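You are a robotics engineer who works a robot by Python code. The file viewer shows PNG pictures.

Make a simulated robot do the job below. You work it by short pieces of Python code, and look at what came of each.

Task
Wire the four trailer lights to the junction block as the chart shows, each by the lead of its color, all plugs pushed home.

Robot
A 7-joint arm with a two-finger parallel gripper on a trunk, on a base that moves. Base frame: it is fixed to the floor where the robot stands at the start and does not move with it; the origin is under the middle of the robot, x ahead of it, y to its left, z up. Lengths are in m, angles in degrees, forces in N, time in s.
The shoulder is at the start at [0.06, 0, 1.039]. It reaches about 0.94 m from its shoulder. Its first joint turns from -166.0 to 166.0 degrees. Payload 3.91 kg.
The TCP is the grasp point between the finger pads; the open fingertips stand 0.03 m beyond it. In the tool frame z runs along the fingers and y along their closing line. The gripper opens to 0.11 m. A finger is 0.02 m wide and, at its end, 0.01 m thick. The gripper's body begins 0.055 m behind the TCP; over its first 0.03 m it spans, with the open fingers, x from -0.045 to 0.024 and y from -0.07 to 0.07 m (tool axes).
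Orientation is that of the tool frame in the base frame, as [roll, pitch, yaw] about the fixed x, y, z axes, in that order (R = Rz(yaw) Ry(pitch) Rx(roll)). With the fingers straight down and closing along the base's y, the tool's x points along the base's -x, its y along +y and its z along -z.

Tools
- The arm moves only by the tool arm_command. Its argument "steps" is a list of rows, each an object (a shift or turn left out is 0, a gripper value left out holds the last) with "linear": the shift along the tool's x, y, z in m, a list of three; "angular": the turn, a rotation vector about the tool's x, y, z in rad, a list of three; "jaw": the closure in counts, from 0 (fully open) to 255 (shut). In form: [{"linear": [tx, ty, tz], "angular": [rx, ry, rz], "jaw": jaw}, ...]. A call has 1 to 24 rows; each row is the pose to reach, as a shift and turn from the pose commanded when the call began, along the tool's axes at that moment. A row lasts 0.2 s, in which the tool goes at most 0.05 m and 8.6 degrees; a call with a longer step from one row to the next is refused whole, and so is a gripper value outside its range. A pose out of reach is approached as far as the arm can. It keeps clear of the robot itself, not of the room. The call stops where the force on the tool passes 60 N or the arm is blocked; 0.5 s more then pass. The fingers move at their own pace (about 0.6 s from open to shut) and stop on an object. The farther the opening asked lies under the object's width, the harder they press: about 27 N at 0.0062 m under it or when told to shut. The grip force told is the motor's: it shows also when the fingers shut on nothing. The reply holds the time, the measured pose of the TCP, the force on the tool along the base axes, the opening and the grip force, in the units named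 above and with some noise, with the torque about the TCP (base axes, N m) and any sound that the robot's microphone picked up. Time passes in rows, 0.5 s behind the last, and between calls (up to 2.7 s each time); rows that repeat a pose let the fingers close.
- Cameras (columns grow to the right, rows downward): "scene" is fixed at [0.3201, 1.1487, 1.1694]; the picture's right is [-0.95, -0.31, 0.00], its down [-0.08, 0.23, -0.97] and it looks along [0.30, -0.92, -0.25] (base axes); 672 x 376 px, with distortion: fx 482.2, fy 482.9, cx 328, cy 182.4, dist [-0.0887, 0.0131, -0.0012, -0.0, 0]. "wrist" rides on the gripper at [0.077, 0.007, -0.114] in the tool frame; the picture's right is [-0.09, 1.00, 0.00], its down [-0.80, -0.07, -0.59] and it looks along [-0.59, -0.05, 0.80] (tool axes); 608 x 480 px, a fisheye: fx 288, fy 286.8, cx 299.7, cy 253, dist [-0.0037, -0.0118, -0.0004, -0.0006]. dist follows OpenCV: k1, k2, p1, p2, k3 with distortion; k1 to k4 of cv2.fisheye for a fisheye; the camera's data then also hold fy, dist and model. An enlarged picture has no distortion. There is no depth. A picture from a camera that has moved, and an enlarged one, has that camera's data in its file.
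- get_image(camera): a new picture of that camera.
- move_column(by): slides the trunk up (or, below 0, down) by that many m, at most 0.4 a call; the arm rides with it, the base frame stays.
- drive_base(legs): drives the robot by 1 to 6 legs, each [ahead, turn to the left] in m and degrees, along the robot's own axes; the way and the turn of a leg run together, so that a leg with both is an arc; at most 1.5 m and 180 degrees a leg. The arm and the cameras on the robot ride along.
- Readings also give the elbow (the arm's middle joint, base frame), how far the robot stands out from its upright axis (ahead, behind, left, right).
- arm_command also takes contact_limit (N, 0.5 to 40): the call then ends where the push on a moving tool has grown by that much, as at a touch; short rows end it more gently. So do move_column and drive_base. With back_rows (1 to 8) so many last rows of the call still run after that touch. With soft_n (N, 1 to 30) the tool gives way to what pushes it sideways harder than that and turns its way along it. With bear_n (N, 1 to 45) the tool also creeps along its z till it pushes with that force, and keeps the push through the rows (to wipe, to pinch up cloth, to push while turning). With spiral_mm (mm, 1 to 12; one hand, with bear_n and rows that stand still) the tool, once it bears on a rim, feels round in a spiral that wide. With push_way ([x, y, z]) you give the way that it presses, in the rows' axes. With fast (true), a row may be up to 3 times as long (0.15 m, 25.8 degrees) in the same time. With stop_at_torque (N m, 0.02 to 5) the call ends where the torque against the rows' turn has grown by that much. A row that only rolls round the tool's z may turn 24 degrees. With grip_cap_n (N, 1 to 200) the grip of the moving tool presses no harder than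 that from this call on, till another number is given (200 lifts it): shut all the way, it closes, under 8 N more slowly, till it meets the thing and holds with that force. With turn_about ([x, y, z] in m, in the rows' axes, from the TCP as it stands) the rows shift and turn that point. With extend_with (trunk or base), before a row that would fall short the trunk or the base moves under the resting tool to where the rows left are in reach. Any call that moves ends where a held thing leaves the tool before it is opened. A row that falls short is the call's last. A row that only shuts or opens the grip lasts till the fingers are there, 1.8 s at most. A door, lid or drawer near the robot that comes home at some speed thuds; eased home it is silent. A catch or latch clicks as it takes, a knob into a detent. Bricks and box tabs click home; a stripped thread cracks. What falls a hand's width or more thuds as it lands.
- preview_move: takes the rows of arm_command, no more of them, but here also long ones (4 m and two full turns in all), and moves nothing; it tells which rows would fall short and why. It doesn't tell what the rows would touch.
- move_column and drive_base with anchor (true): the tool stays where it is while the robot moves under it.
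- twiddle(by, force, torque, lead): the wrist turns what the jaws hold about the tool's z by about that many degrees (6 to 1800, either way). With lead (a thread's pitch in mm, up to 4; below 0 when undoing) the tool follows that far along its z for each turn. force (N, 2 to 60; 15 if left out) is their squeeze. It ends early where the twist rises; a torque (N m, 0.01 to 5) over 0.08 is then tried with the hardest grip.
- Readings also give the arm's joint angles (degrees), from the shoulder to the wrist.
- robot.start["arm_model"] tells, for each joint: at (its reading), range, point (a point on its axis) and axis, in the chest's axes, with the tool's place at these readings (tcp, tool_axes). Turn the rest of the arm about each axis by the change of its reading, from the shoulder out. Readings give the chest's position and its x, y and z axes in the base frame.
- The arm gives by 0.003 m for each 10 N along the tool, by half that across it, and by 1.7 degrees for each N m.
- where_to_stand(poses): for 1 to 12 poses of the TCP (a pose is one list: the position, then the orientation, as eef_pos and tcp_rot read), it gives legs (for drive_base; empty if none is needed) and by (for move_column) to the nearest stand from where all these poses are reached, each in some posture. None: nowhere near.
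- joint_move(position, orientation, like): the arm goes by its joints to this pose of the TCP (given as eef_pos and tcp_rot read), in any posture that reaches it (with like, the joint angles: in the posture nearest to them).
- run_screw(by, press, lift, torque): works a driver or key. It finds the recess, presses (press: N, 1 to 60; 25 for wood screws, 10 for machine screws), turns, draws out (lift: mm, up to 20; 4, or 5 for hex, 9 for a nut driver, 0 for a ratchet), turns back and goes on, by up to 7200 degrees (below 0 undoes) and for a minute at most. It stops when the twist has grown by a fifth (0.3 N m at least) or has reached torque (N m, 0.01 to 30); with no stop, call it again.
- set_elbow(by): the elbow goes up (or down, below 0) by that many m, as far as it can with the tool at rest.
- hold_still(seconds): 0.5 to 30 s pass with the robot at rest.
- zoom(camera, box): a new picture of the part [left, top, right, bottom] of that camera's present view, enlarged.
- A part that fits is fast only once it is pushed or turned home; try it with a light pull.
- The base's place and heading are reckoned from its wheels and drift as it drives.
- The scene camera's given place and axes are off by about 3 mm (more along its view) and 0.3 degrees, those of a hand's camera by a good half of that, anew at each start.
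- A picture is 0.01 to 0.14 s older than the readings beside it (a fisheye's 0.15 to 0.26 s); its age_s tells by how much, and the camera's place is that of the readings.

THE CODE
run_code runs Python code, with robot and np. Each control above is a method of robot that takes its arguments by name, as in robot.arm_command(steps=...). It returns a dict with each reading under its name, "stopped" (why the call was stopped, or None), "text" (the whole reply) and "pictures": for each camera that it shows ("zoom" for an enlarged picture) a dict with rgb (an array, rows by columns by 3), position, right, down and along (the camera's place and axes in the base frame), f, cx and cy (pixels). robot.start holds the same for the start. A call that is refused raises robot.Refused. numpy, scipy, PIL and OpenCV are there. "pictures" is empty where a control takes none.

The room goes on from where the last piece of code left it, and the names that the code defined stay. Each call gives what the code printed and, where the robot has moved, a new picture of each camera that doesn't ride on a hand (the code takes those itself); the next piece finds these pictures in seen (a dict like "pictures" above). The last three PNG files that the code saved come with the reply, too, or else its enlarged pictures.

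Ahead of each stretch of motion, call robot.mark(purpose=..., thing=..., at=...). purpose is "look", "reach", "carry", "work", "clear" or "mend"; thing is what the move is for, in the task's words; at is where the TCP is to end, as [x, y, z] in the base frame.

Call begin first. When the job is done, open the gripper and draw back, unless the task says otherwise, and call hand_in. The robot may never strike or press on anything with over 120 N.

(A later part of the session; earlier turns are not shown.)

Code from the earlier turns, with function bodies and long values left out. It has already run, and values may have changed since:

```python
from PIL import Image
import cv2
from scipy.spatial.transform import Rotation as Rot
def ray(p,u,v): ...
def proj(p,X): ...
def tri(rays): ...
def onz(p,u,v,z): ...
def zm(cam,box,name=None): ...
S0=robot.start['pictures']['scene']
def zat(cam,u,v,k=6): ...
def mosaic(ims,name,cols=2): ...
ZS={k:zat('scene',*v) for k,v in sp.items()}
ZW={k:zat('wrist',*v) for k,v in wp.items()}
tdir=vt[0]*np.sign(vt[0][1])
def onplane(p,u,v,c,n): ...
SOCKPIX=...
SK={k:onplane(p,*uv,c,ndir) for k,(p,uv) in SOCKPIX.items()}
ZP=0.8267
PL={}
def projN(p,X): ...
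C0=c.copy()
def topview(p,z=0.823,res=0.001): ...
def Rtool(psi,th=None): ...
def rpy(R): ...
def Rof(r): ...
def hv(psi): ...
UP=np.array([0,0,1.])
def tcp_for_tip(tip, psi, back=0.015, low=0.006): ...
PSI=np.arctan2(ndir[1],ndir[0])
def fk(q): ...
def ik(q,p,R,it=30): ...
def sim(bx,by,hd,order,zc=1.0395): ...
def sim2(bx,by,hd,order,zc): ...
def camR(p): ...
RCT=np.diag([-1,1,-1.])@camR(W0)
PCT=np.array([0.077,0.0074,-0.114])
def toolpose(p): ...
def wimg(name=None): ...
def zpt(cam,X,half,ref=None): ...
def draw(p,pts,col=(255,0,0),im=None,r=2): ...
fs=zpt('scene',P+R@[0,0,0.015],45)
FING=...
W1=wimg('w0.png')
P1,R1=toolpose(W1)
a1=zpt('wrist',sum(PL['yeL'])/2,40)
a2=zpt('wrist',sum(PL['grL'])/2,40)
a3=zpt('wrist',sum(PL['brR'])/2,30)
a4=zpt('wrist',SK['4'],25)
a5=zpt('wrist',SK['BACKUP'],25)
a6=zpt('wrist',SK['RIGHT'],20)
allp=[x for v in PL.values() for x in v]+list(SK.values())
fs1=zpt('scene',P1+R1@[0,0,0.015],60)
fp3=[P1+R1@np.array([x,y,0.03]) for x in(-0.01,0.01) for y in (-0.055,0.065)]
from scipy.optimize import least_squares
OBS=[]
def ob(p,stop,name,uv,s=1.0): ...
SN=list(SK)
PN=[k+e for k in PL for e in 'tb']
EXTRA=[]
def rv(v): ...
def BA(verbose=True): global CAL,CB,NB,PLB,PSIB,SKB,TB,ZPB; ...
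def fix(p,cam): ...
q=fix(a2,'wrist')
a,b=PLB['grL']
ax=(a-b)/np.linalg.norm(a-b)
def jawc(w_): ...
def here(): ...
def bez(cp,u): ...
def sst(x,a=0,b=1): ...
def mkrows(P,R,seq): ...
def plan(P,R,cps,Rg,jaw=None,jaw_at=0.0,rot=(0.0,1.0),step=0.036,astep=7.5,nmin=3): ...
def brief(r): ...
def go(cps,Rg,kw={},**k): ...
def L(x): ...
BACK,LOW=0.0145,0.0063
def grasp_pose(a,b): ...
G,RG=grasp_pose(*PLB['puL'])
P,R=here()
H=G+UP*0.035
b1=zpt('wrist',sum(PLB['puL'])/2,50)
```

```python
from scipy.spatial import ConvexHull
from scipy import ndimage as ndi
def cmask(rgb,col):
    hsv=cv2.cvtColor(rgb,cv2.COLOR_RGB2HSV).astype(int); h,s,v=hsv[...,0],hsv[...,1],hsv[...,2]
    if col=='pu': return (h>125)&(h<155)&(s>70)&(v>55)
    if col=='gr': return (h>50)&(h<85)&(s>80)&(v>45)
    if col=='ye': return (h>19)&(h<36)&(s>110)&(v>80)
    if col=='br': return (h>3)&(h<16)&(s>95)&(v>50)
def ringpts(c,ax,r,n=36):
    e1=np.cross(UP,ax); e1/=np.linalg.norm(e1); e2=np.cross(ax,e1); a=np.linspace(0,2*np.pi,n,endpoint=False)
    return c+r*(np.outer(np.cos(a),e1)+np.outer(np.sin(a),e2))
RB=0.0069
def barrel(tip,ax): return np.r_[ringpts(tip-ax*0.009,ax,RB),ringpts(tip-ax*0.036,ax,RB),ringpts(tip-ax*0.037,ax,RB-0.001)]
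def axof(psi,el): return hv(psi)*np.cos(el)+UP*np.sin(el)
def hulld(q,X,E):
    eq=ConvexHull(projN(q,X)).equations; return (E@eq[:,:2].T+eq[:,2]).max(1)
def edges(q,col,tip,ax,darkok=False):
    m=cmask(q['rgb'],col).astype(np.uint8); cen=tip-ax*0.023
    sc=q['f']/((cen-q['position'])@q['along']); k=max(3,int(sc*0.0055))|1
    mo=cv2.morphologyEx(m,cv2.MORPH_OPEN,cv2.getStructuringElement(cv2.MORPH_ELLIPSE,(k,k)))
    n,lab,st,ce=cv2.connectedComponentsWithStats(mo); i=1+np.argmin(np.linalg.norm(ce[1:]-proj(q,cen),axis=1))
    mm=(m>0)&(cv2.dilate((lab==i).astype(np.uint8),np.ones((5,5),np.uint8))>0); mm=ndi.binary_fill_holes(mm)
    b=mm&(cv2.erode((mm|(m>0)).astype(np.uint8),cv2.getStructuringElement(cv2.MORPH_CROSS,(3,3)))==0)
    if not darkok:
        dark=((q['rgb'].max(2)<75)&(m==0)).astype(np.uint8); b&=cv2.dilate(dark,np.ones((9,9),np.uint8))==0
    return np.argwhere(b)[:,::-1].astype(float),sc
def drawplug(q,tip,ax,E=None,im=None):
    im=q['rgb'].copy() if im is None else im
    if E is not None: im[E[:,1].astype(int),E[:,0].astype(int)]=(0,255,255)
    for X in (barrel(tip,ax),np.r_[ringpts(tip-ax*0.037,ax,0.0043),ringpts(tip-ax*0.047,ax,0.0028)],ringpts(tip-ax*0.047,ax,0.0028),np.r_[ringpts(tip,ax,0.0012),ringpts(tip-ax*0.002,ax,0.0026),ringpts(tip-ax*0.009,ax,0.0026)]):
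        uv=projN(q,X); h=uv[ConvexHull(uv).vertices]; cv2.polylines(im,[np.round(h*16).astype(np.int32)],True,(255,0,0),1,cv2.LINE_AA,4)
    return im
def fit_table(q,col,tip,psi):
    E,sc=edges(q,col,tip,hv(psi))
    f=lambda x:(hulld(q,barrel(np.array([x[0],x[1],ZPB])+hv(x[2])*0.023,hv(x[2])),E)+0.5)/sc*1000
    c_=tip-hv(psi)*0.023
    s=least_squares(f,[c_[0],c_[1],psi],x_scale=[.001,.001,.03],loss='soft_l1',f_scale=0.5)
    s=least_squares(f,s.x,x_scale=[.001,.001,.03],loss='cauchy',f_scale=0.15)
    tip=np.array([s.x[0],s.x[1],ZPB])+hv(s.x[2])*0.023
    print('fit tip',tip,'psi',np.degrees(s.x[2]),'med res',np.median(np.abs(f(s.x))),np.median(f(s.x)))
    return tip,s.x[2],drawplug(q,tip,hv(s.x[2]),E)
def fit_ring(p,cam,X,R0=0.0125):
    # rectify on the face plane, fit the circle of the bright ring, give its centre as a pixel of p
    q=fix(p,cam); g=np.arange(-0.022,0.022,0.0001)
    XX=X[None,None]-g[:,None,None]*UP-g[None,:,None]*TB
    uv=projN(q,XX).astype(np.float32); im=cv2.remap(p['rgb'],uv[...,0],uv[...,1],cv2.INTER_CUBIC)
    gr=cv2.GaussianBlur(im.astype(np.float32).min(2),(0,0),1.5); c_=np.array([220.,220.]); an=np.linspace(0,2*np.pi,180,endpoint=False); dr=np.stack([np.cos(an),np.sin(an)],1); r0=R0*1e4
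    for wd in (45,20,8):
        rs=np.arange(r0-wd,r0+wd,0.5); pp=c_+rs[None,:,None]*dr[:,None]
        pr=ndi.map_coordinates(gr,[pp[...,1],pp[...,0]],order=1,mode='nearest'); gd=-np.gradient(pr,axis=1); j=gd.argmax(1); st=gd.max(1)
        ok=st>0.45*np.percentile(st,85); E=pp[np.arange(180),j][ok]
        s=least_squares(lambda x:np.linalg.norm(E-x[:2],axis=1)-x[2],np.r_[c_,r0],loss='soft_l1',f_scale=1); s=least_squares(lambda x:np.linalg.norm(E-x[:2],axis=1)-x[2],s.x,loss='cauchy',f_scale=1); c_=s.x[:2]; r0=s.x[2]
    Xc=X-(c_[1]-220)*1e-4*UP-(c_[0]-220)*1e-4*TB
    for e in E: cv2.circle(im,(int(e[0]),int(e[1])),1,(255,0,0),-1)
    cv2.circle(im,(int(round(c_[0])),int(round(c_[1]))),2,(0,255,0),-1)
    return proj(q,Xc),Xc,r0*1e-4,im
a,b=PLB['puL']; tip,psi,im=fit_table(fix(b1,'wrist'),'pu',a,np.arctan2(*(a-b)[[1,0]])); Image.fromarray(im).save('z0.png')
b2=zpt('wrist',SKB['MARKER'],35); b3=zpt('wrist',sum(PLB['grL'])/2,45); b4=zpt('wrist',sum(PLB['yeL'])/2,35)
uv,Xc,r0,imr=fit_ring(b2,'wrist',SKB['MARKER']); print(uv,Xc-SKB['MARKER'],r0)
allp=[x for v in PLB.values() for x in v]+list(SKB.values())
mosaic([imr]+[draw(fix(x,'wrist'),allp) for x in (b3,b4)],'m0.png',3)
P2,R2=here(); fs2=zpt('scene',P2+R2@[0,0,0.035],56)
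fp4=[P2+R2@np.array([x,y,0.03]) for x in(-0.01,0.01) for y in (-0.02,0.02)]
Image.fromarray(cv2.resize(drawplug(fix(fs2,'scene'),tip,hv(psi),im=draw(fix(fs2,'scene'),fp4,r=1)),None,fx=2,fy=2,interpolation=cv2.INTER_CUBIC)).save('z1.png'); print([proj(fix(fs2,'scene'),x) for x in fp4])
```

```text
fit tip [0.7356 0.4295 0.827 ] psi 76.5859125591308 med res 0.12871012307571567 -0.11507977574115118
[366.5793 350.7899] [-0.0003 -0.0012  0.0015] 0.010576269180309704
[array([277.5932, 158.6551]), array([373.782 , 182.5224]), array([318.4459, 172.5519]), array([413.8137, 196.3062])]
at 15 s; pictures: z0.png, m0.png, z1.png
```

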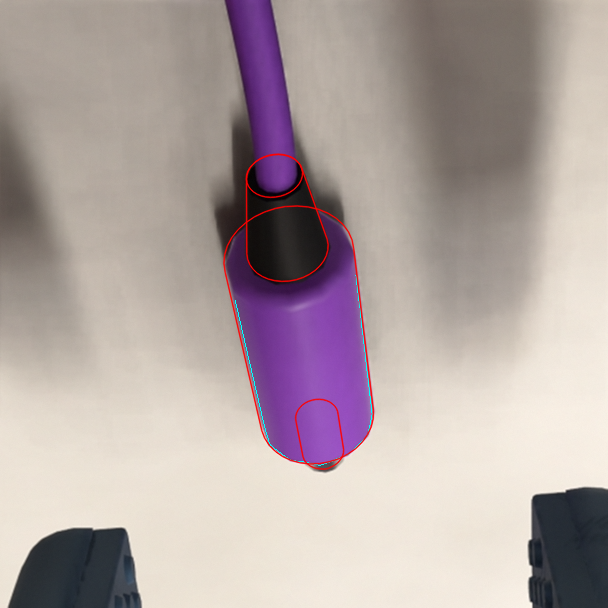

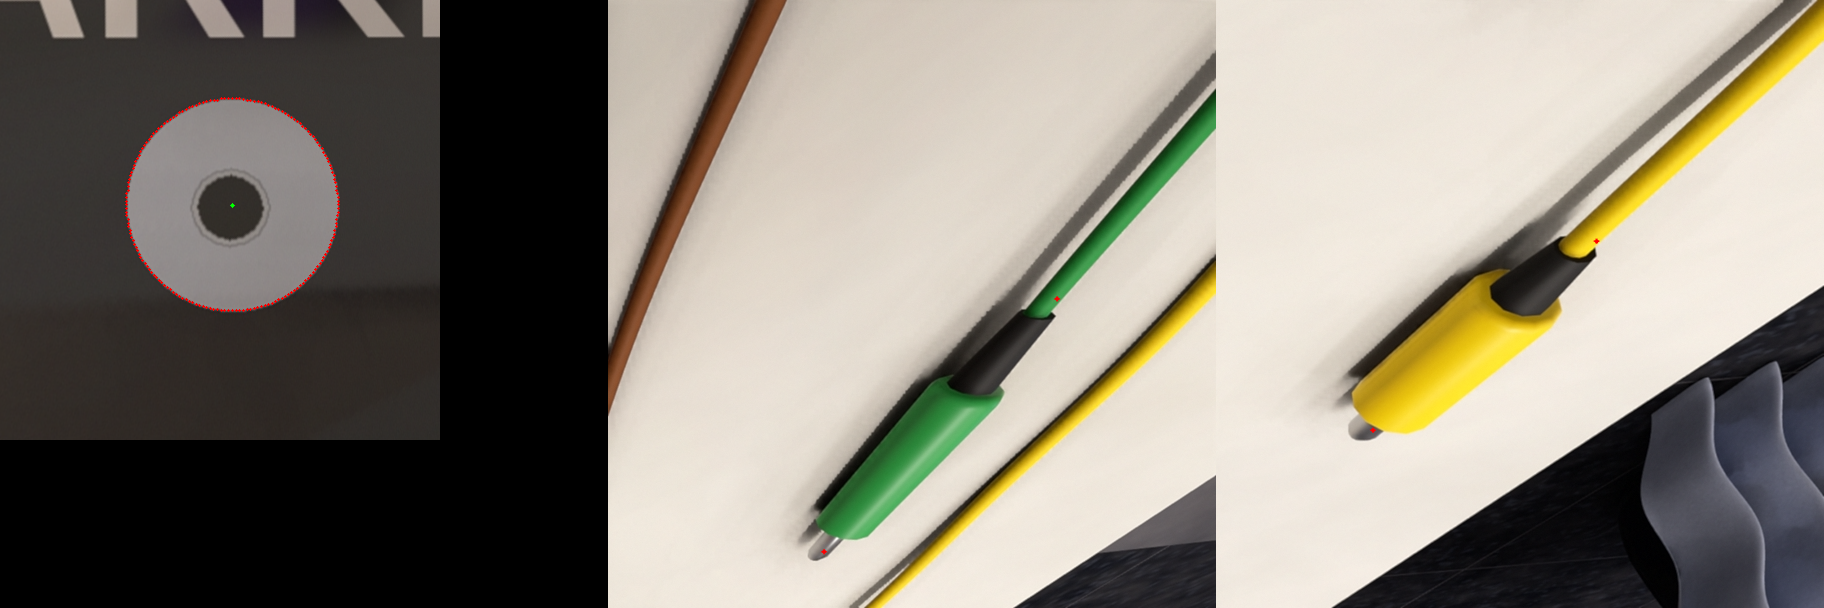

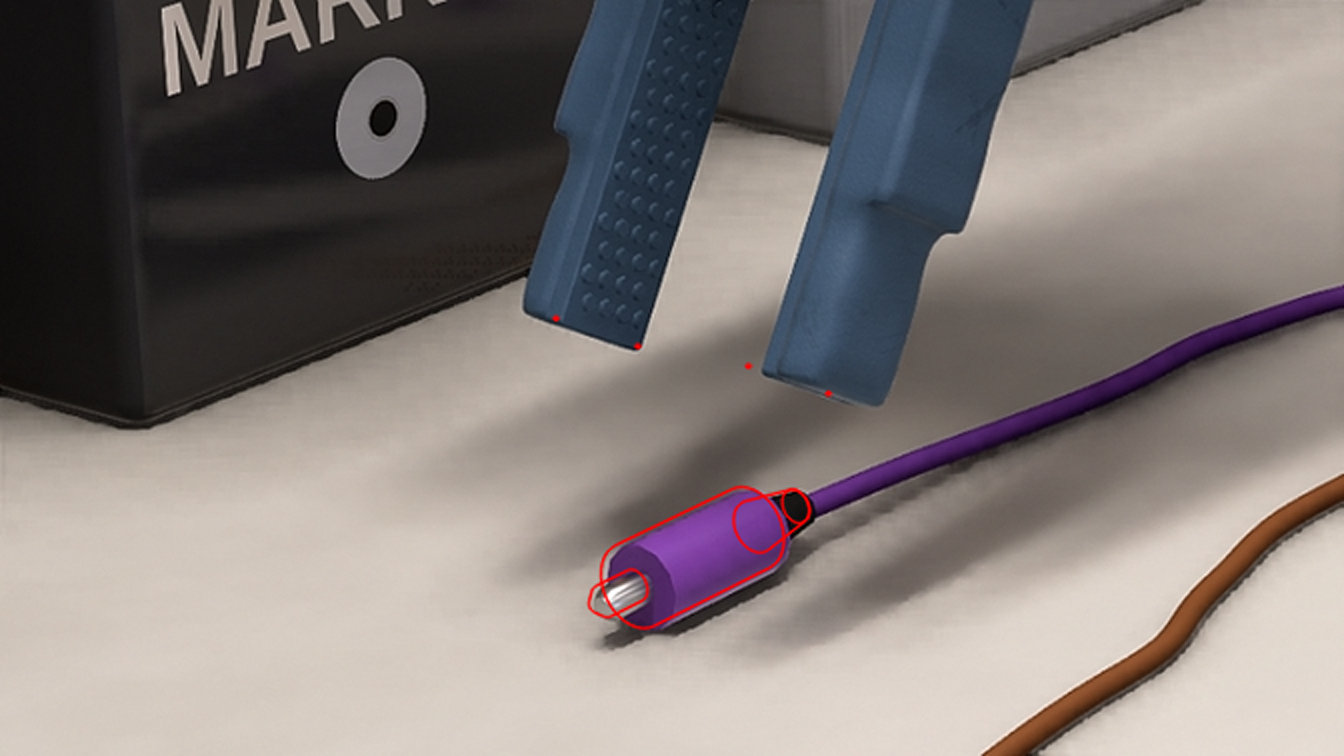

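```python
ob(b2,2,'MARKER',tuple(uv),1); ob(b1,2,'puLt',(323,462),1.5); ob(b1,2,'puLb',(275,178),1.5)
ob(b3,2,'grLt',(206,557),2); ob(b3,2,'grLb',(432,315),2); ob(b4,2,'yeLt',(139,434),2); ob(b4,2,'yeLb',(360,249),2)
for uv_,x in [((282.5,161.5),(-0.01,-0.02,0.03)),((381,187),(-0.01,0.02,0.03)),((319.5,175.5),(0.01,-0.02,0.03))]: ob(fs2,'S',('hand',2,P2+R2@np.array(x)),uv_,2)
BA(); RB=0.0068
tip,psi,im=fit_table(fix(b1,'wrist'),'pu',tip,psi)
print(tcp_for_tip(tip,psi,BACK,LOW),here()[0])
```

```text
{'wr': array([-0.0028,  0.0024, -0.0019]), 'wt': array([-0.0017, -0.0016, -0.    ]), 'sr': array([-0.0002, -0.0039, -0.0002]), 'st': array([-0.0014,  0.0027,  0.0011]), 'dr': array([-0.0037,  0.0016, -0.0018]), 'psi': np.float64(-0.2508658952443643), 'off': np.float64(0.0006924371056727615), 'zs': np.float64(0.8602047239880541), 'zp': np.float64(0.8271829509632915)} sd [0.0025 0.001  0.0005 0.0004]
stops {0: array([-0.    ,  0.    , -0.0001,  0.0001,  0.0001,  0.    ]), 1: array([ 0.0002,  0.0001,  0.0002, -0.    , -0.0006,  0.    ]), 2: array([-0.0002, -0.0002,  0.0001, -0.    ,  0.0001,  0.0006])}
rms 0.5606394715704965 big []
1 [0.8023 0.1694 0.8602] 0.1067
2 [0.7907 0.1243 0.8602] 0.0602
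3 [0.7794 0.0801 0.8602] 0.0145
4 [0.7678 0.0351 0.8602] -0.032
LEFT [0.8868 0.4993 0.8602] 0.4472
MARKER [0.8396 0.3149 0.8602] 0.2569
BACKUP [ 0.7304 -0.1111  0.8602] -0.1829
RIGHT [ 0.683  -0.2959  0.8602] -0.3737
fit tip [0.7353 0.4296 0.8272] psi 76.48597411405952 med res 0.0887311743259217 -0.08289529965570963
[0.7264 0.3925 0.8519] [0.7248 0.3937 0.8868]
at 15 s; pictures: none, as the robot has not moved
```

```python
def grab(tip,psi,thing):
    G=tcp_for_tip(tip,psi,BACK,LOW); RG=Rtool(psi)
    robot.mark(purpose='reach',thing=thing,at=L(G))
    P,R=here(); seq=plan(P,R,[G+UP*0.02,G],RG,rot=(0,0.7),nmin=4)
    seq+=[(G,RG,255)]
    r=robot.arm_command(steps=mkrows(P,R,seq)); brief(r)
    P2,R2=here(); print('err mm',(P2-G)*1000,'deg',np.degrees(Rot.from_matrix(R2@RG.T).as_rotvec()))
    return r
def fit_hand(q,col,P,R,tip_t,ax_t):
    tip=P+R@tip_t; ax=R@ax_t
    E,sc=edges(q,col,tip,ax,darkok=True)
    return E,sc
r=grab(tip,psi,'purple lead, left plug')
P3,R3=here(); TIPT=R3.T@(tip-P3); AXT=R3.T@hv(psi); print(TIPT,AXT)
TIPT[1]=0; AXT[1]=0
c1=zpt('wrist',P3+R3@(TIPT-AXT*0.025),50); c2=zpt('scene',tip,40)
Image.fromarray(drawplug(fix(c1,'wrist'),P3+R3@TIPT,R3@AXT)).save('z0.png')
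Image.fromarray(drawplug(fix(c2,'scene'),P3+R3@TIPT,R3@AXT)).save('z1.png')
```

```text
{'stopped': None, 't': 16.3, 'eef_pos': [0.7271, 0.3933, 0.8502], 'tcp_rot': [-179.6, 29.9, -103.1], 'ft_force': [-1.0, -0.5, 0.5], 'torque': [0.01, 0.02, 0.01], 'gripper_width': 0.0124, 'grip_force': 26.9, 'joint angles': [-1.5, 29.2, 5.4, 96.7, 34.5, 49.1, -93.0], 'elbow': [0.3973, 0.2551, 1.2022], "joints allow a turn about the tool's z of": [280.0, -150.0], 'chest position': [0.1211, 0.2466, 0.8888]}
err mm [-0.1374  0.694  -1.0552] deg [-0.2611 -0.1198  0.1759]
[-0.0208 -0.0003  0.0391] [-0.868  -0.0031  0.4966]
at 16 s; pictures: scene, z0.png, z1.png
```

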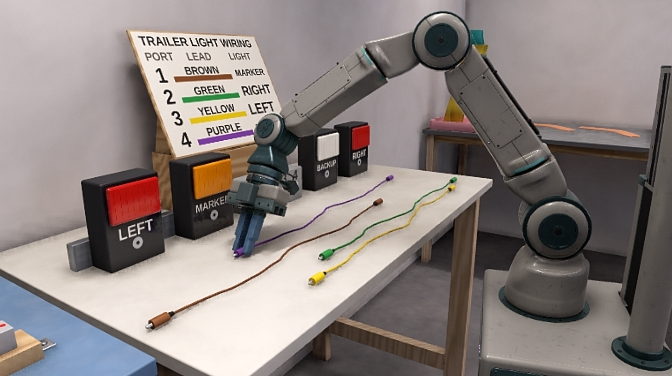

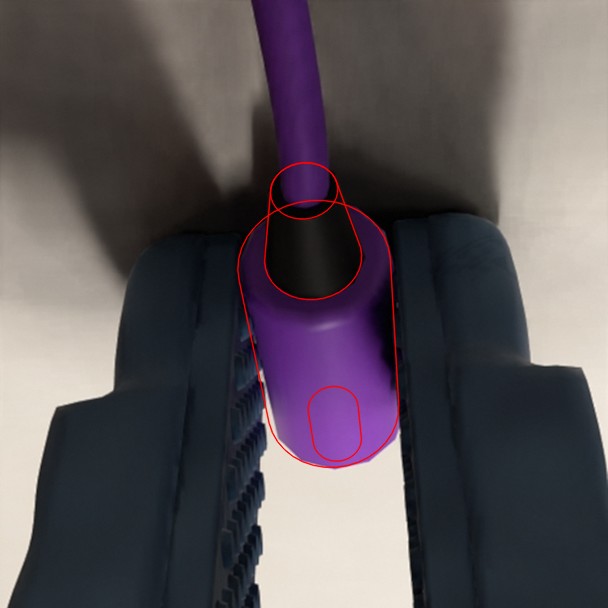

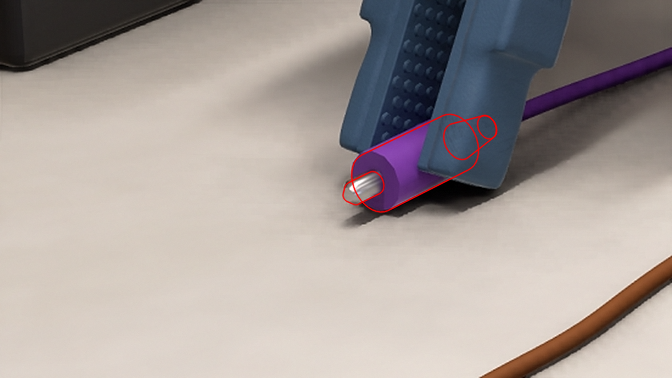

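```python
def ins_R():
    # tool orientation that lays the held plug's axis along the sockets' axis
    R=Rtool(PSIB); a=R@AXT; a/=np.linalg.norm(a); return rv(np.cross(a,NB))@R
def carry(k,thing,lift=0.13,stand=0.014,out=0.07,rot=(0.1,0.8)):
    RG=ins_R(); Hh=SKB[k]-NB*stand-RG@TIPT
    robot.mark(purpose='carry',thing=thing,at=L(Hh))
    P,R=here()
    return go([P+UP*lift,Hh-NB*out+UP*(lift-0.03),Hh-NB*0.04,Hh],RG,rot=rot)
r=carry('4','purple lead, plug to port 4')
W4=wimg('w0.png'); P4,R4=here()
c1=zpt('wrist',P4+R4@(TIPT-AXT*0.012),50); c2=zpt('scene',SKB['4']-NB*0.015,30)
mosaic([drawplug(fix(c1,'wrist'),P4+R4@TIPT,R4@AXT,im=draw(fix(c1,'wrist'),SKB.values())),drawplug(fix(c2,'scene'),P4+R4@TIPT,R4@AXT,im=draw(fix(c2,'scene'),SKB.values()))],'m0.png')
```

```text
{'stopped': None, 't': 21.5, 'eef_pos': [0.718, 0.0475, 0.881], 'tcp_rot': [179.9, 29.9, 165.8], 'ft_force': [-0.1, -0.1, 0.3], 'torque': [0.0, 0.01, -0.01], 'gripper_width': 0.0124, 'grip_force': 26.8, 'joint angles': [4.9, 21.3, -20.5, 105.7, 26.4, 26.6, -29.1], 'elbow': [0.3479, 0.2171, 1.2288], "joints allow a turn about the tool's z of": [230.0, -220.0], 'chest position': [0.1213, 0.2465, 0.8886]}
rows 24 err mm [ 0.2117 -0.6738 -1.7765] deg [ 0.0608 -0.344   0.0731]
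at 22 s; pictures: scene, w0.png, m0.png
```

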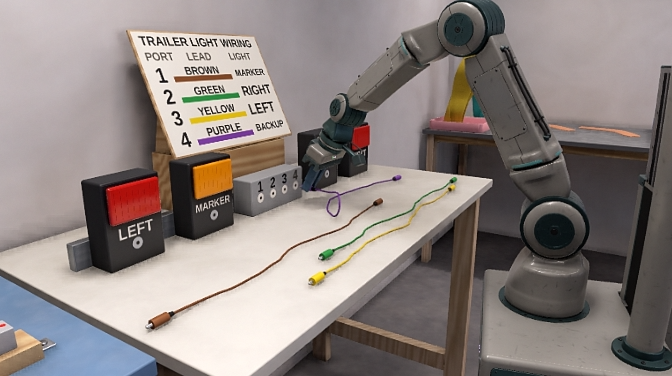

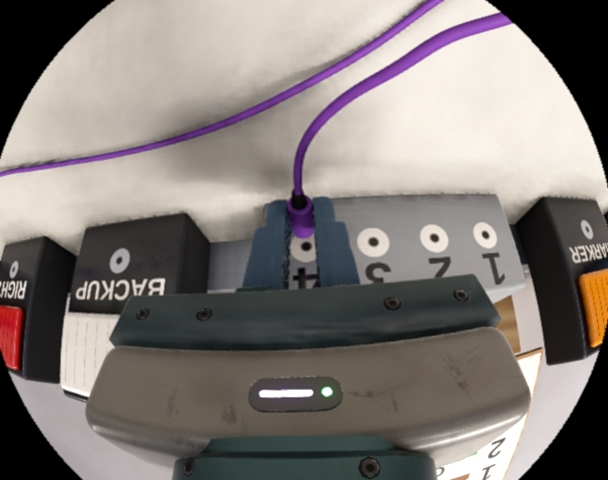

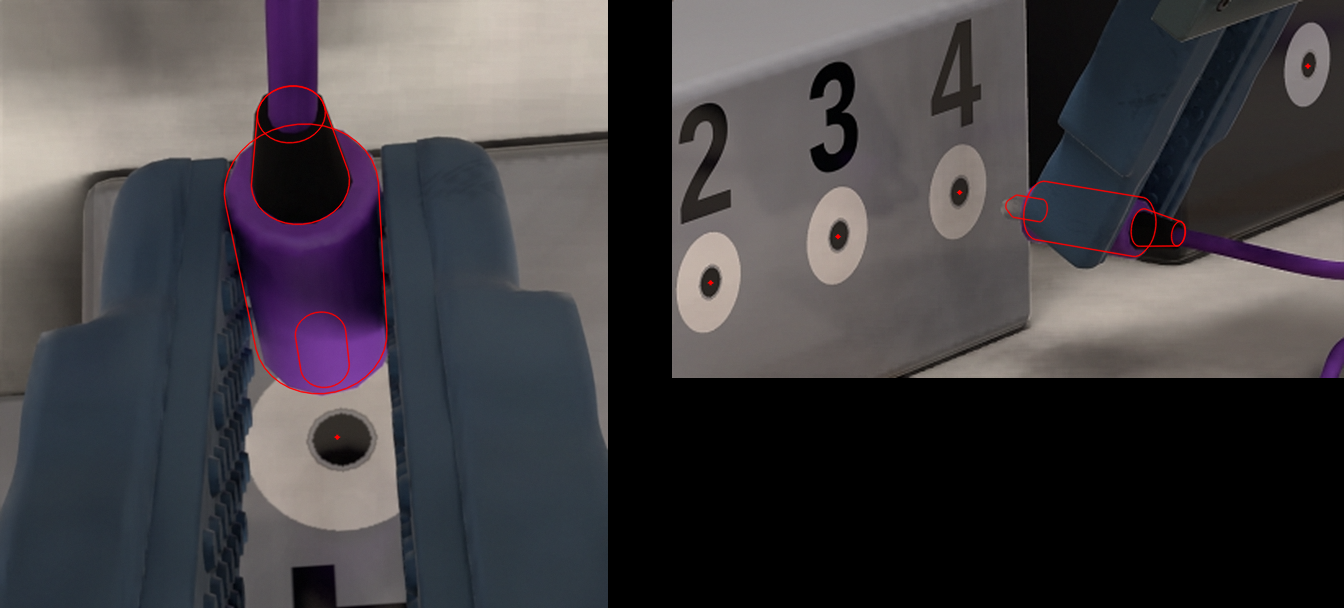

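```python
ims=[]
for k in ['1','2','3','4','MARKER','BACKUP','RIGHT']:
    p=zpt('wrist',SKB[k],{'RIGHT':13,'MARKER':18}.get(k,32))
    uv,Xc,r0,imr=fit_ring(p,'wrist',SKB[k],0.0106); print(k,uv,(Xc-SKB[k])*1000,r0); ims.append(imr)
    ob(p,4,k,tuple(uv),0.7)
mosaic(ims,'m0.png',4)
BA()
def rel(k,P=None,R=None):
    if P is None: P,R=here()
    d=P+R@TIPT-SKB[k]; a=R@AXT
    print('tip rel. socket n,t,z mm',np.round(np.array([d@NB,d@TB,d[2]])*1000,2),'axis yaw,el',np.round(np.degrees([a@TB,a[2]]),2))
rel('4')
```

```text
1 [269.0144 330.6501] [-0.2472 -0.9647  0.5643] 0.010983650047198047
2 [292.4457 330.3426] [-0.0269 -0.1049  0.5332] 0.010999258539211031
3 [304.9247 326.2739] [-0.0509 -0.1987  0.4783] 0.011054411027148183
4 [291.7161 339.5996] [-0.5437 -2.1217  2.1229] 0.008743979029901759
MARKER [252.9253 334.8711] [-0.471  -1.8381  0.8494] 0.010719553596529803
BACKUP [350.1802 311.7772] [0.2069 0.8072 0.3344] 0.010812368263927388
RIGHT [349.4957 298.3176] [0.3098 1.2091 0.1291] 0.01087215089241386
{'wr': array([-0.0034,  0.0024, -0.0026]), 'wt': array([-0.0018, -0.0017, -0.0003]), 'sr': array([-0.0005, -0.0044,  0.0004]), 'st': array([-0.002 ,  0.0029,  0.0008]), 'dr': array([-0.0037,  0.0012, -0.0018]), 'psi': np.float64(-0.24985430110375778), 'off': np.float64(0.0013760958937137095), 'zs': np.float64(0.8602734721701387), 'zp': np.float64(0.827104267889249)} sd [0.0016 0.0006 0.0004 0.0004]
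stops {0: array([-0.    ,  0.    , -0.    ,  0.0001, -0.    ,  0.    ]), 1: array([ 0.0002,  0.    ,  0.0001,  0.    , -0.0005, -0.0002]), 2: array([-0.0001, -0.0002,  0.0001, -0.    , -0.    ,  0.0005]), 4: array([-0.0001,  0.0001, -0.0001, -0.0002,  0.0002,  0.0002])}
rms 1.2685436949257727 big [('S', '4', np.float64(2.6)), (4, '4', np.float64(8.7))]
1 [0.8028 0.1691 0.8603] 0.1065
2 [0.7914 0.1245 0.8603] 0.0605
3 [0.78   0.08   0.8603] 0.0145
4 [0.768  0.0329 0.8603] -0.034
LEFT [0.8871 0.4994 0.8603] 0.4474
MARKER [0.8399 0.3147 0.8603] 0.2568
BACKUP [ 0.7312 -0.1115  0.8603] -0.1831
RIGHT [ 0.6838 -0.2972  0.8603] -0.3748
tip rel. socket n,t,z mm [-14.38   1.64  -1.34] axis yaw,el [0.02 0.35]
at 22 s; pictures: m0.png
```

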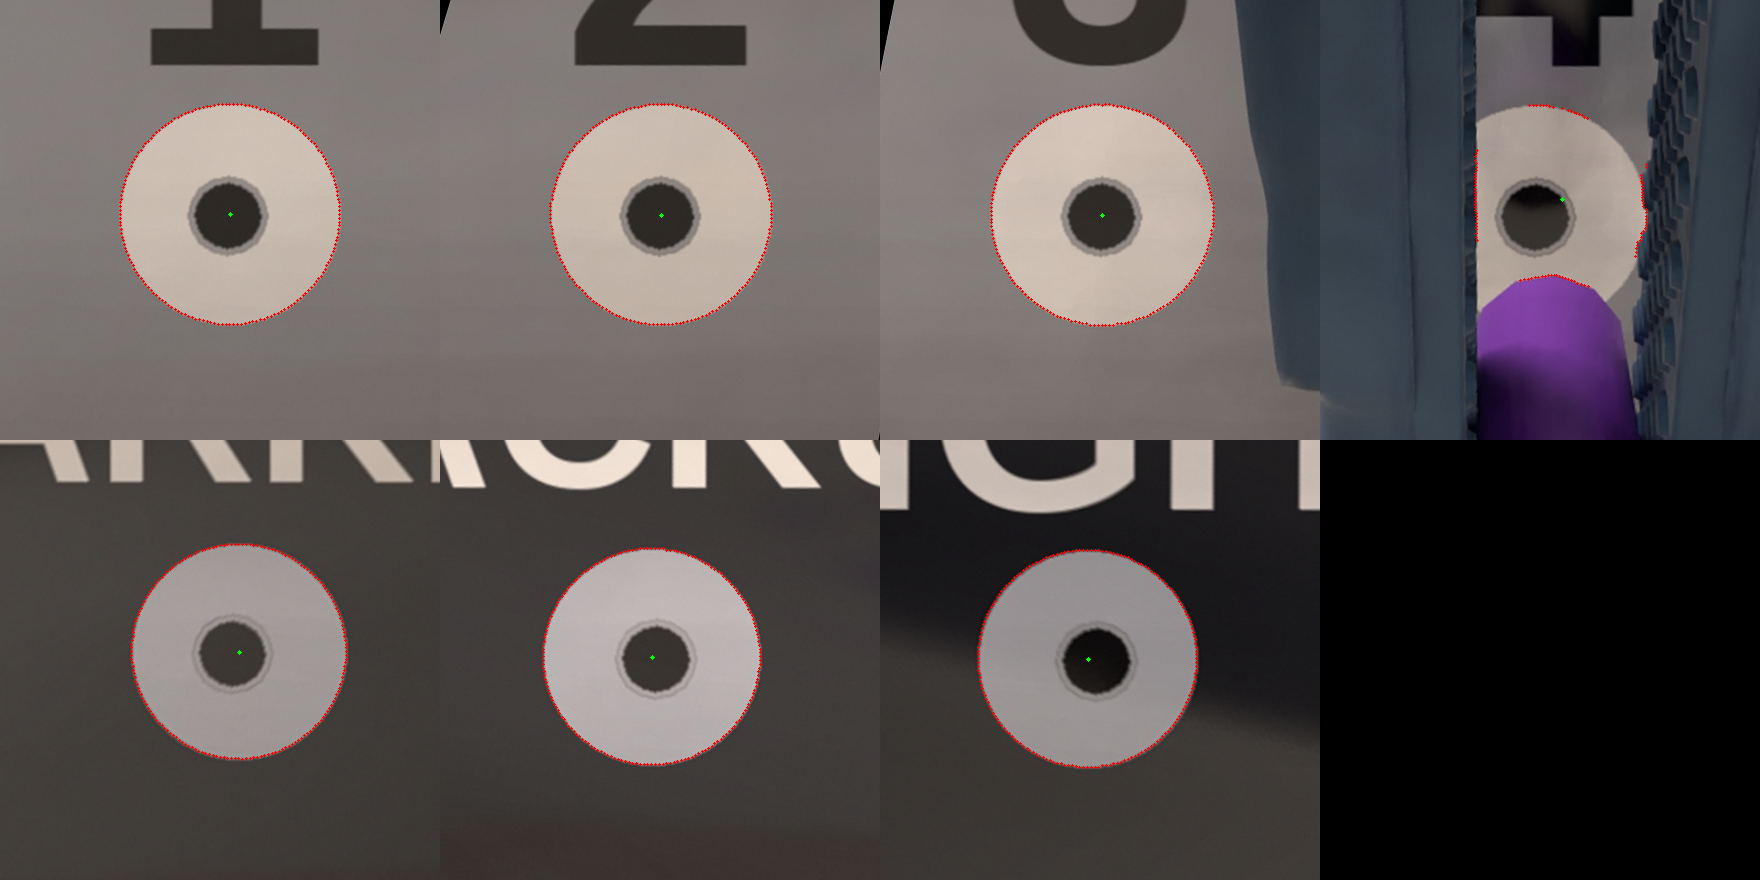

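```python
def fit_hole(p,cam,X):
    q=fix(p,cam); g=np.arange(-0.011,0.011,0.00005)
    XX=X[None,None]-g[:,None,None]*UP-g[None,:,None]*TB
    uv=projN(q,XX).astype(np.float32); im=cv2.remap(p['rgb'],uv[...,0],uv[...,1],cv2.INTER_CUBIC)
    gr=cv2.GaussianBlur(im.astype(np.float32).min(2),(0,0),2)
    yy,xx=np.mgrid[-95:96,-95:96]; rr=np.hypot(xx,yy); ker=((rr>68)&(rr<92))/((rr>68)&(rr<92)).sum()-(rr<64)/(rr<64).sum()
    sc=cv2.filter2D(gr,-1,ker.astype(np.float32))[110:330,110:330]; j=np.unravel_index(sc.argmax(),sc.shape); c_=np.array([j[1]+110.,j[0]+110.]); r0=66
    an=np.linspace(0,2*np.pi,120,endpoint=False); dr=np.stack([np.cos(an),np.sin(an)],1)
    for wd in (14,7):
        rs=np.arange(r0-wd,r0+wd,0.5); pp=c_+rs[None,:,None]*dr[:,None]
        gd=np.gradient(ndi.map_coordinates(gr,[pp[...,1],pp[...,0]],order=1,mode='nearest'),axis=1); j=gd.argmax(1); st=gd.max(1)
        E=pp[np.arange(120),j][st>0.45*np.percentile(st,85)]
        s=least_squares(lambda x:np.linalg.norm(E-x[:2],axis=1)-x[2],np.r_[c_,r0],loss='soft_l1',f_scale=1); c_=s.x[:2]; r0=s.x[2]
    Xc=X-(c_[1]-220)*5e-5*UP-(c_[0]-220)*5e-5*TB
    for e in E: cv2.circle(im,(int(e[0]),int(e[1])),1,(255,0,0),-1)
    cv2.circle(im,(int(round(c_[0])),int(round(c_[1]))),2,(0,255,0),-1)
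    return proj(q,Xc),Xc,r0*5e-5,im
OBS[:]=[o for o in OBS if not(o[1]==4 and o[2]=='4')]
uv,Xc,r0,imr=fit_hole(c1,'wrist',SKB['4']); print(uv,r0); ob(c1,4,'4',tuple(uv),0.7)
import inspect
LIGHTS=['LEFT','MARKER','BACKUP','RIGHT']
def BA(verbose=True):
    global CAL,SKB,PLB,NB,TB,CB,PSIB,ZPB
    stops=sorted({o[1] for o in OBS if o[1]!='S'}); pre=[]
    for p,st,n,uv,s in OBS:
        o,d=ray(p,*uv); Rc=camR(p); pre.append((o,Rc,Rc.T@d,st,n,s))
    def unpack(x):
        d=dict(wr=x[0:3],wt=x[3:6],sr=x[6:9],st=x[9:12],dr=x[12:15],psi=x[15],off=x[16],zs=x[17],zp=x[18],loff=x[19]); i=20
        n=hv(d['psi']); t=np.cross(UP,n); pts={}
        for k in SN: X=C0+n*(d['off']+d['loff']*(k in LIGHTS))+t*x[i]; X[2]=d['zs']; pts[k]=X; i+=1
        for k in PN: pts[k]=np.array([x[i],x[i+1],d['zp']]); i+=2
        d['stop']={}
        for s in stops: d['stop'][s]=x[i:i+6]; i+=6
        d['pts']=pts; return d
    x0=np.r_[np.zeros(15),PSI,0,0.86,ZP,0,[(SK[k]-C0)@tdir for k in SN],np.ravel([PL[k[:-1]]['tb'.index(k[-1])][:2] for k in PN]),np.zeros(6*len(stops))]
    def res(x):
        d=unpack(x); out=[]; Rw=rv(d['wr']); Rs=rv(d['sr']); Rd=rv([0,0,d['dr'][2]]); td=np.r_[d['dr'][:2],0]
        RS={s:rv(v[3:]) for s,v in d['stop'].items()}
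        for o,Rc,dc,st,n,s in pre:
            if st=='S': o2=o+d['st']; d2=Rs@Rc@dc
            elif isinstance(n,tuple) and n[0]=='tool': o2=PCT+RCT@d['wt']; d2=RCT@Rw@dc
            else:
                o2=o+Rc@d['wt']+d['stop'][st][:3]; d2=RS[st]@Rc@Rw@dc
                if st==0: o2=Rd@o2+td; d2=Rd@d2
            if isinstance(n,tuple):
                if n[0]=='tool': X=np.array(n[1])
                else: X=Rd@n[2]+td if n[1]==0 else n[2]
            else: X=d['pts'][n]
            e=X-o2; out.append((e/np.linalg.norm(e)-d2)/s)
        out+= [d['wr']/0.003,d['wt']/0.002,d['sr']/0.005,d['st']/0.005,d['dr']/[0.005,0.005,0.01],[d['loff']/0.003]]
        for s in stops: out.append(d['stop'][s]/np.r_[[0.0004]*3,[0.001]*3])
        for f in EXTRA: out.append(np.atleast_1d(f(d)))
        return np.concatenate(out)
    sol=least_squares(res,x0,x_scale=0.001,loss='soft_l1',f_scale=2)
    CAL=unpack(sol.x); SKB={k:CAL['pts'][k] for k in SN}; PLB={k:(CAL['pts'][k+'t'],CAL['pts'][k+'b']) for k in PL}
    PSIB=CAL['psi']; NB=hv(PSIB); TB=np.cross(UP,NB); CB=C0+NB*CAL['off']; ZPB=CAL['zp']
    if verbose:
        sd=np.sqrt(np.diag(np.linalg.pinv(sol.jac.T@sol.jac)))
        print({k:v for k,v in CAL.items() if k not in('pts','stop')},'sd',sd[15:20])
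        rr=np.linalg.norm(res(sol.x)[:3*len(pre)].reshape(-1,3),axis=1)
        print('rms',np.sqrt((rr**2).mean()),'big',[(OBS[i][1],OBS[i][2],round(rr[i],1)) for i in np.where(rr>2)[0]])
        for k in SN: print(k,SKB[k],round((SKB[k]-CB)@TB,4))
BA(); rel('4')
uv,Xc,r0,imr=fit_hole(c1,'wrist',SKB['4']); print((Xc-SKB['4'])*1000)
mosaic([drawplug(fix(c1,'wrist'),P4+R4@TIPT,R4@AXT,im=draw(fix(c1,'wrist'),SKB.values())),drawplug(fix(c2,'scene'),P4+R4@TIPT,R4@AXT,im=draw(fix(c2,'scene'),SKB.values())),imr],'m0.png',3)
```

```text
[341.4561 438.9534] 0.0032698638301581944
{'wr': array([-0.0029,  0.0032, -0.0028]), 'wt': array([-0.0019, -0.0016, -0.0002]), 'sr': array([-0.0002, -0.0043,  0.0007]), 'st': array([-0.0022,  0.0027,  0.0011]), 'dr': array([-0.0036,  0.0013, -0.0019]), 'psi': np.float64(-0.2503837472974255), 'off': np.float64(0.0012044015735083208), 'zs': np.float64(0.8602371833823754), 'zp': np.float64(0.8271139372608539), 'loff': np.float64(0.00010905201353086935)} sd [0.0017 0.0006 0.0004 0.0004 0.0003]
rms 0.5507599962494751 big []
1 [0.8027 0.1691 0.8602] 0.1064
2 [0.7913 0.1245 0.8602] 0.0604
3 [0.7799 0.0799 0.8602] 0.0144
4 [0.7685 0.0353 0.8602] -0.0316
LEFT [0.8872 0.4993 0.8602] 0.4473
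MARKER [0.8401 0.3149 0.8602] 0.257
BACKUP [ 0.7311 -0.1112  0.8602] -0.1829
RIGHT [ 0.6838 -0.2961  0.8602] -0.3737
tip rel. socket n,t,z mm [-14.19  -0.83  -1.31] axis yaw,el [0.05 0.35]
[0.0079 0.0308 0.0563]
at 22 s; pictures: none, as the robot has not moved
```

```python
def fnt(r):
    f=np.array(r['ft_force']); return np.round([f@NB,f@TB,f[2]],1)
def insert(k,thing,S=None,depths=(-9,-4,-1,1.5,4,6,8,9.5,11,12,12,12),limit=12):
    S=SKB[k] if S is None else S
    RG=ins_R(); P,R=here()
    robot.mark(purpose='work',thing=thing,at=L(S+NB*0.009-RG@TIPT))
    seq=[(S+NB*d/1000-RG@TIPT,RG,None) for d in depths]
    r=robot.arm_command(steps=mkrows(P,R,seq),contact_limit=limit); print(r['text']); print('F n,t,z',fnt(r)); rel(k); return r
def look(k,name='m0.png'):
    P,R=here(); c1=zpt('wrist',P+R@(TIPT-AXT*0.012),50); c2=zpt('scene',SKB[k]-NB*0.015,36/np.linalg.norm(SKB[k]-S0['position']))
    mosaic([drawplug(fix(c1,'wrist'),P+R@TIPT,R@AXT,im=draw(fix(c1,'wrist'),[SKB[k]])),np.vstack([c2['rgb'],drawplug(fix(c2,'scene'),P+R@TIPT,R@AXT,im=draw(fix(c2,'scene'),[SKB[k]]))])],name); return c1,c2
r=insert('4','purple lead, plug into port 4')
c1,c2=look('4')
```

```text
t: 23.9
eef_pos: [0.7372, 0.0422, 0.8837]
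tcp_rot: [179.6, 29.4, 165.3]
ft_force: [0.0, -2.6, -0.6]
torque: [-0.01, 0.01, -0.08]
gripper_width: 0.0123
grip_force: 26.0
joint angles: [4.8, 24.0, -20.9, 100.9, 25.9, 29.5, -27.2]
elbow: [0.3614, 0.2205, 1.2221]
joints allow a turn about the tool's z of: [230.0, -210.0]
trunk travel left (down, up): [-0.334, 0.276]
robot x, y, heading: [0.1206, 0.248, -0.3]
stands out: [0.645, 0.253, 0.258, 0.258]
chest position: [0.1213, 0.2463, 0.8886]
chest axes: [[1.0, -0.0056, 0.0], [0.0056, 1.0, 0.0002], [0.0, -0.0002, 1.0]]
stopped in row 9: the force on the tool changed by as much as was asked; the commanded pose now lies on the row's line, as far along as the tool got
F n,t,z [ 0.6 -2.5 -0.6]
tip rel. socket n,t,z mm [ 5.83 -0.58  0.52] axis yaw,el [-0.16 -0.38]
at 24 s; pictures: scene, m0.png
```

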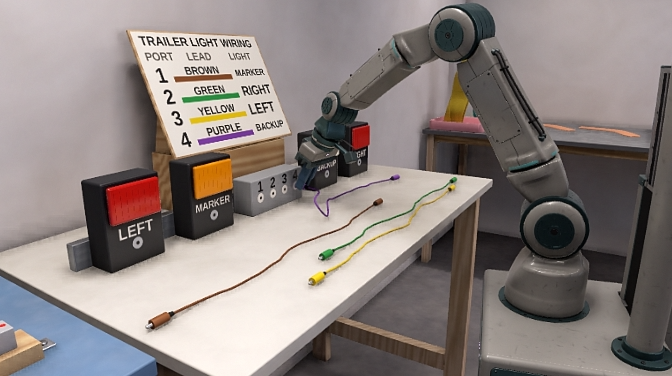

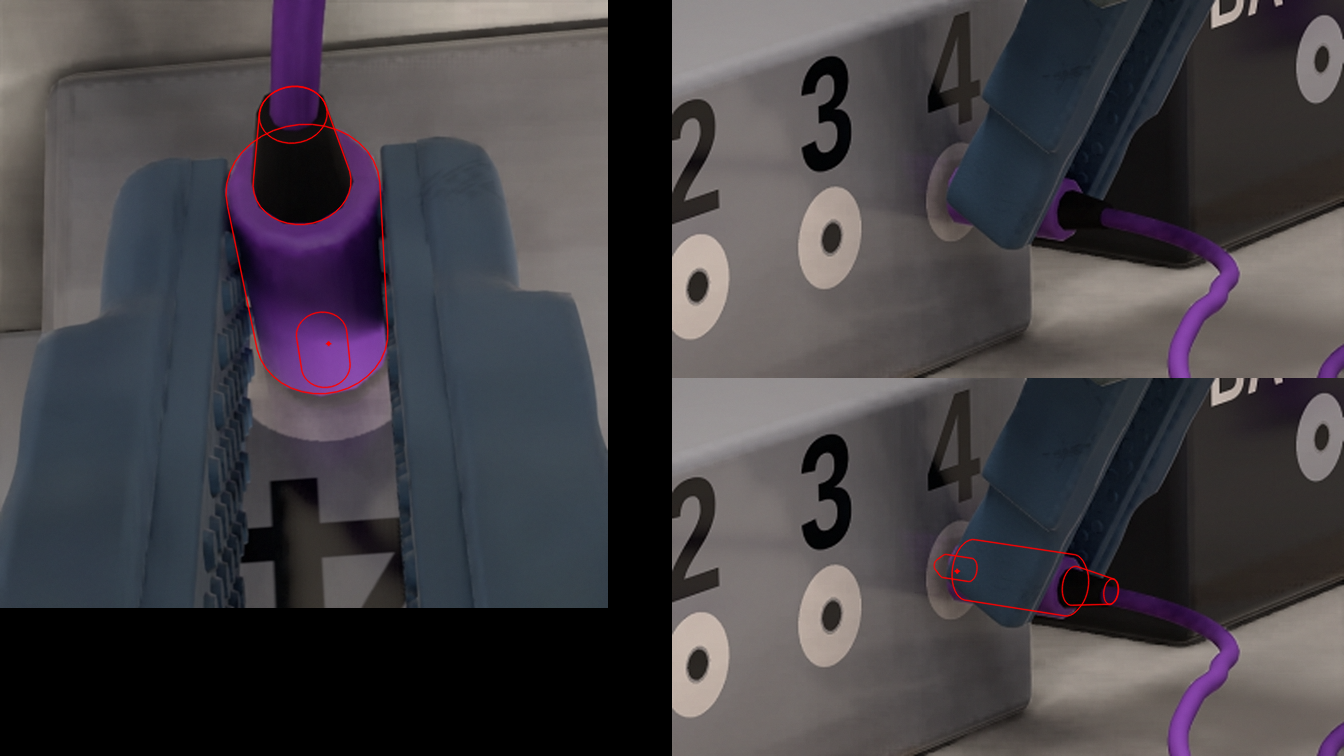

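```python
def press(k,F,n=5,shift=(0,0)):
    P,R=here(); d=TB*shift[0]/1000+UP*shift[1]/1000
    r=robot.arm_command(steps=[{'linear':L(R.T@d)}]*n,bear_n=F,push_way=L(R.T@NB)); print(r['text']); print('F n,t,z',fnt(r)); rel(k); return r
r=press('4',22,shift=(-0.4,-0.5))
c1,c2=look('4')
```

```text
t: 25.1
eef_pos: [0.7421, 0.0419, 0.8833]
tcp_rot: [179.6, 29.0, 165.4]
ft_force: [-20.0, 3.5, 0.9]
mean force: [-14.93, 3.19, 1.22]
torque: [0.11, 0.36, -0.05]
gripper_width: 0.0123
grip_force: 26.9
joint angles: [4.7, 24.9, -21.1, 99.6, 25.5, 30.5, -26.6]
elbow: [0.3709, 0.2159, 1.22]
joints allow a turn about the tool's z of: [230.0, -210.0]
trunk travel left (down, up): [-0.334, 0.276]
robot x, y, heading: [0.1202, 0.248, -0.3]
stands out: [0.648, 0.253, 0.258, 0.258]
chest position: [0.1195, 0.2485, 0.8896]
chest axes: [[1.0, -0.0056, 0.0018], [0.0056, 1.0, -0.0004], [-0.0018, 0.0004, 1.0]]
heard: snap
F n,t,z [-20.2  -1.6   0.9]
tip rel. socket n,t,z mm [ 7.84 -1.51  0.14] axis yaw,el [-0.27 -0.87]
at 25 s; pictures: scene, m0.png
```

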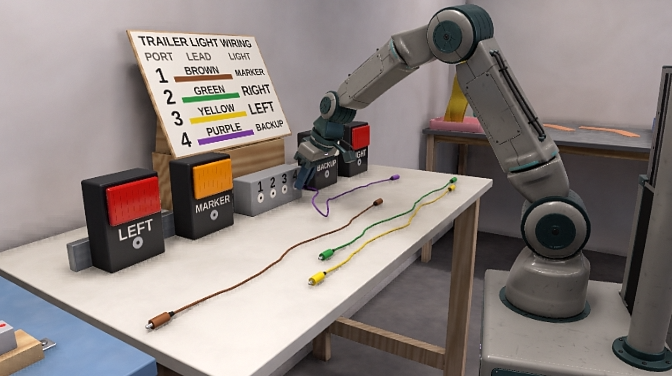

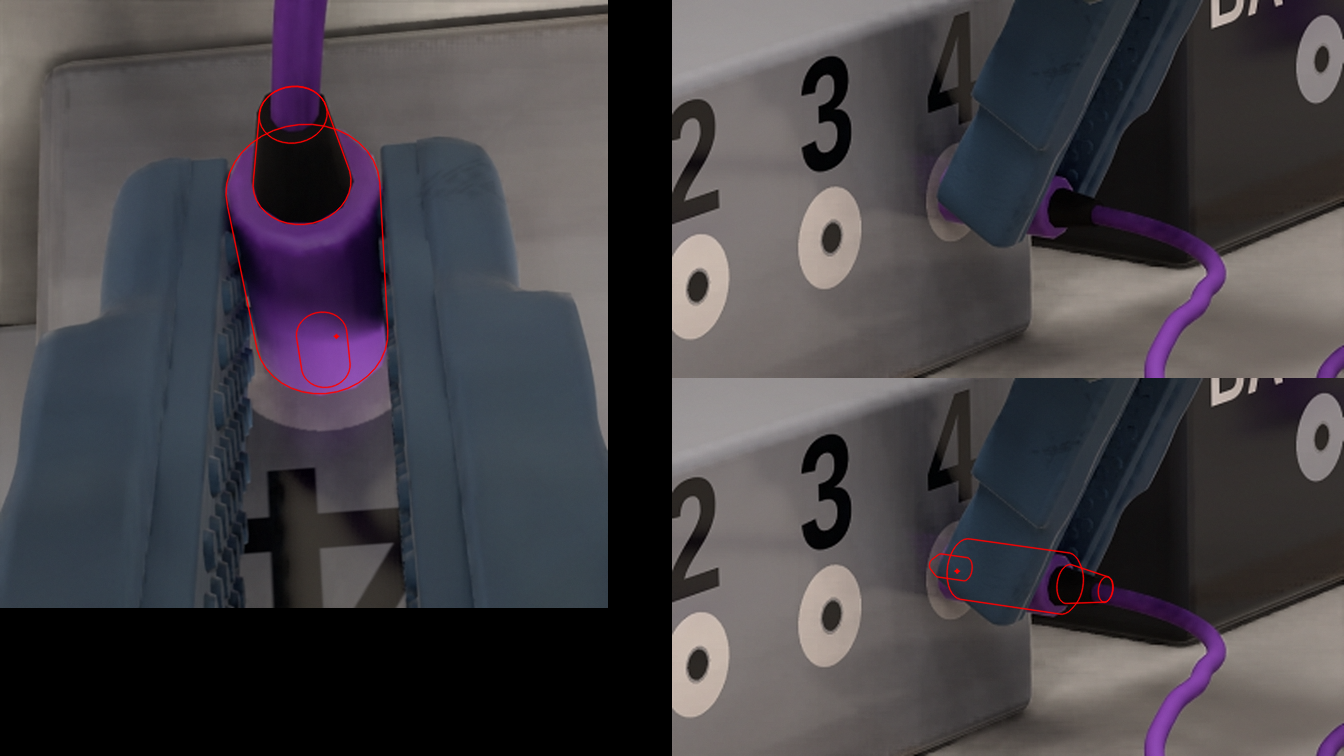

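```python
def tug(k,mm):
    P,R=here(); d=R.T@(-NB)*mm/1000
    r=robot.arm_command(steps=[{'linear':L(d*s)} for s in (0.6,0.9,1,1,1)]); brief(r); print('F n,t,z',fnt(r)); rel(k); return r
r=tug('4',5.5)
c1,c2=look('4')
```

```text
{'stopped': None, 't': 26.4, 'eef_pos': [0.7419, 0.042, 0.883], 'tcp_rot': [179.7, 29.5, 165.3], 'ft_force': [-6.8, 2.5, 0.8], 'mean force': [-6.6, 0.51, 1.16], 'torque': [0.03, 0.15, -0.06], 'gripper_width': 0.0123, 'grip_force': 27.0, 'joint angles': [4.8, 24.4, -20.9, 100.4, 25.8, 29.5, -27.0], 'elbow': [0.3683, 0.2167, 1.2223], "joints allow a turn about the tool's z of": [230.0, -210.0], 'chest position': [0.1206, 0.248, 0.8894]}
F n,t,z [-7.2  0.7  0.8]
tip rel. socket n,t,z mm [ 7.45 -0.31  0.43] axis yaw,el [-0.3  -0.38]
at 26 s; pictures: scene, m0.png
```

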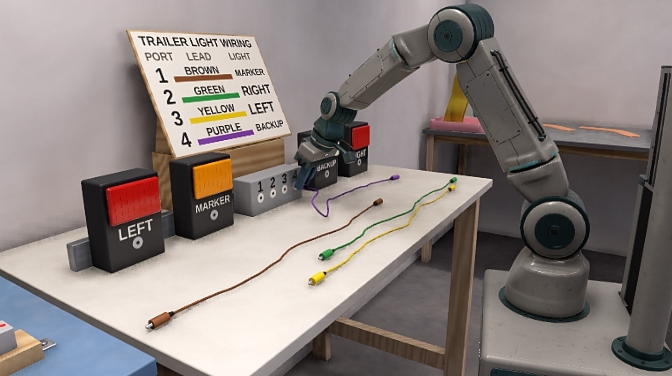

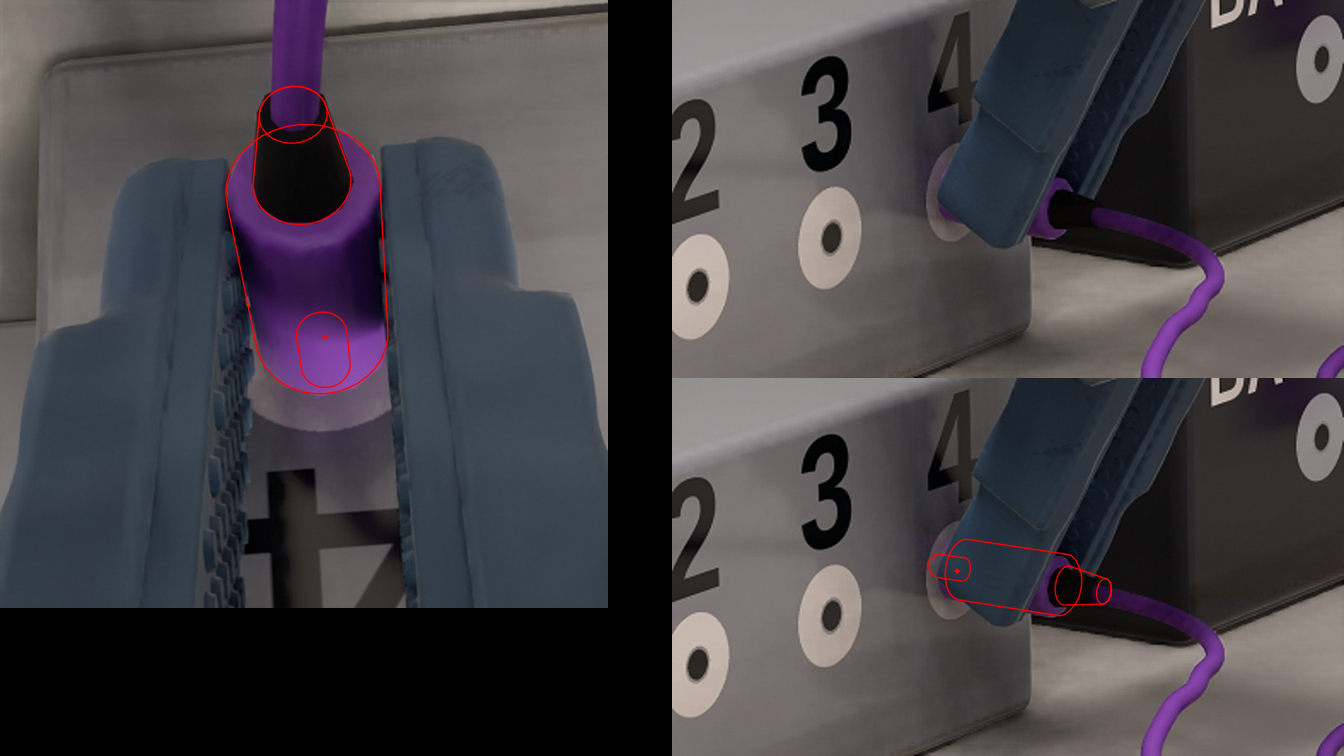

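```python
r=tug('4',4.2)
c1,c2=look('4')
W5=wimg('w0.png')
d1=zpt('scene',sum(PLB['puR'])/2,35)
Image.fromarray(draw(fix(d1,'scene'),PLB['puR'])).save('z0.png')
```

```text
{'stopped': None, 't': 27.5, 'eef_pos': [0.7414, 0.0423, 0.883], 'tcp_rot': [179.7, 30.0, 165.3], 'ft_force': [1.3, -1.7, -0.1], 'mean force': [2.22, -1.72, -0.49], 'torque': [-0.01, 0.01, -0.05], 'gripper_width': 0.0123, 'grip_force': 27.0, 'joint angles': [4.9, 24.0, -20.6, 101.1, 26.1, 28.5, -27.4], 'elbow': [0.3654, 0.2182, 1.2186], "joints allow a turn about the tool's z of": [230.0, -210.0], 'chest position': [0.1213, 0.2479, 0.8897]}
F n,t,z [ 1.7 -1.3 -0.1]
tip rel. socket n,t,z mm [ 9.87 -0.88  0.98] axis yaw,el [-0.23  0.35]
at 28 s; pictures: scene, m0.png, w0.png, z0.png
```

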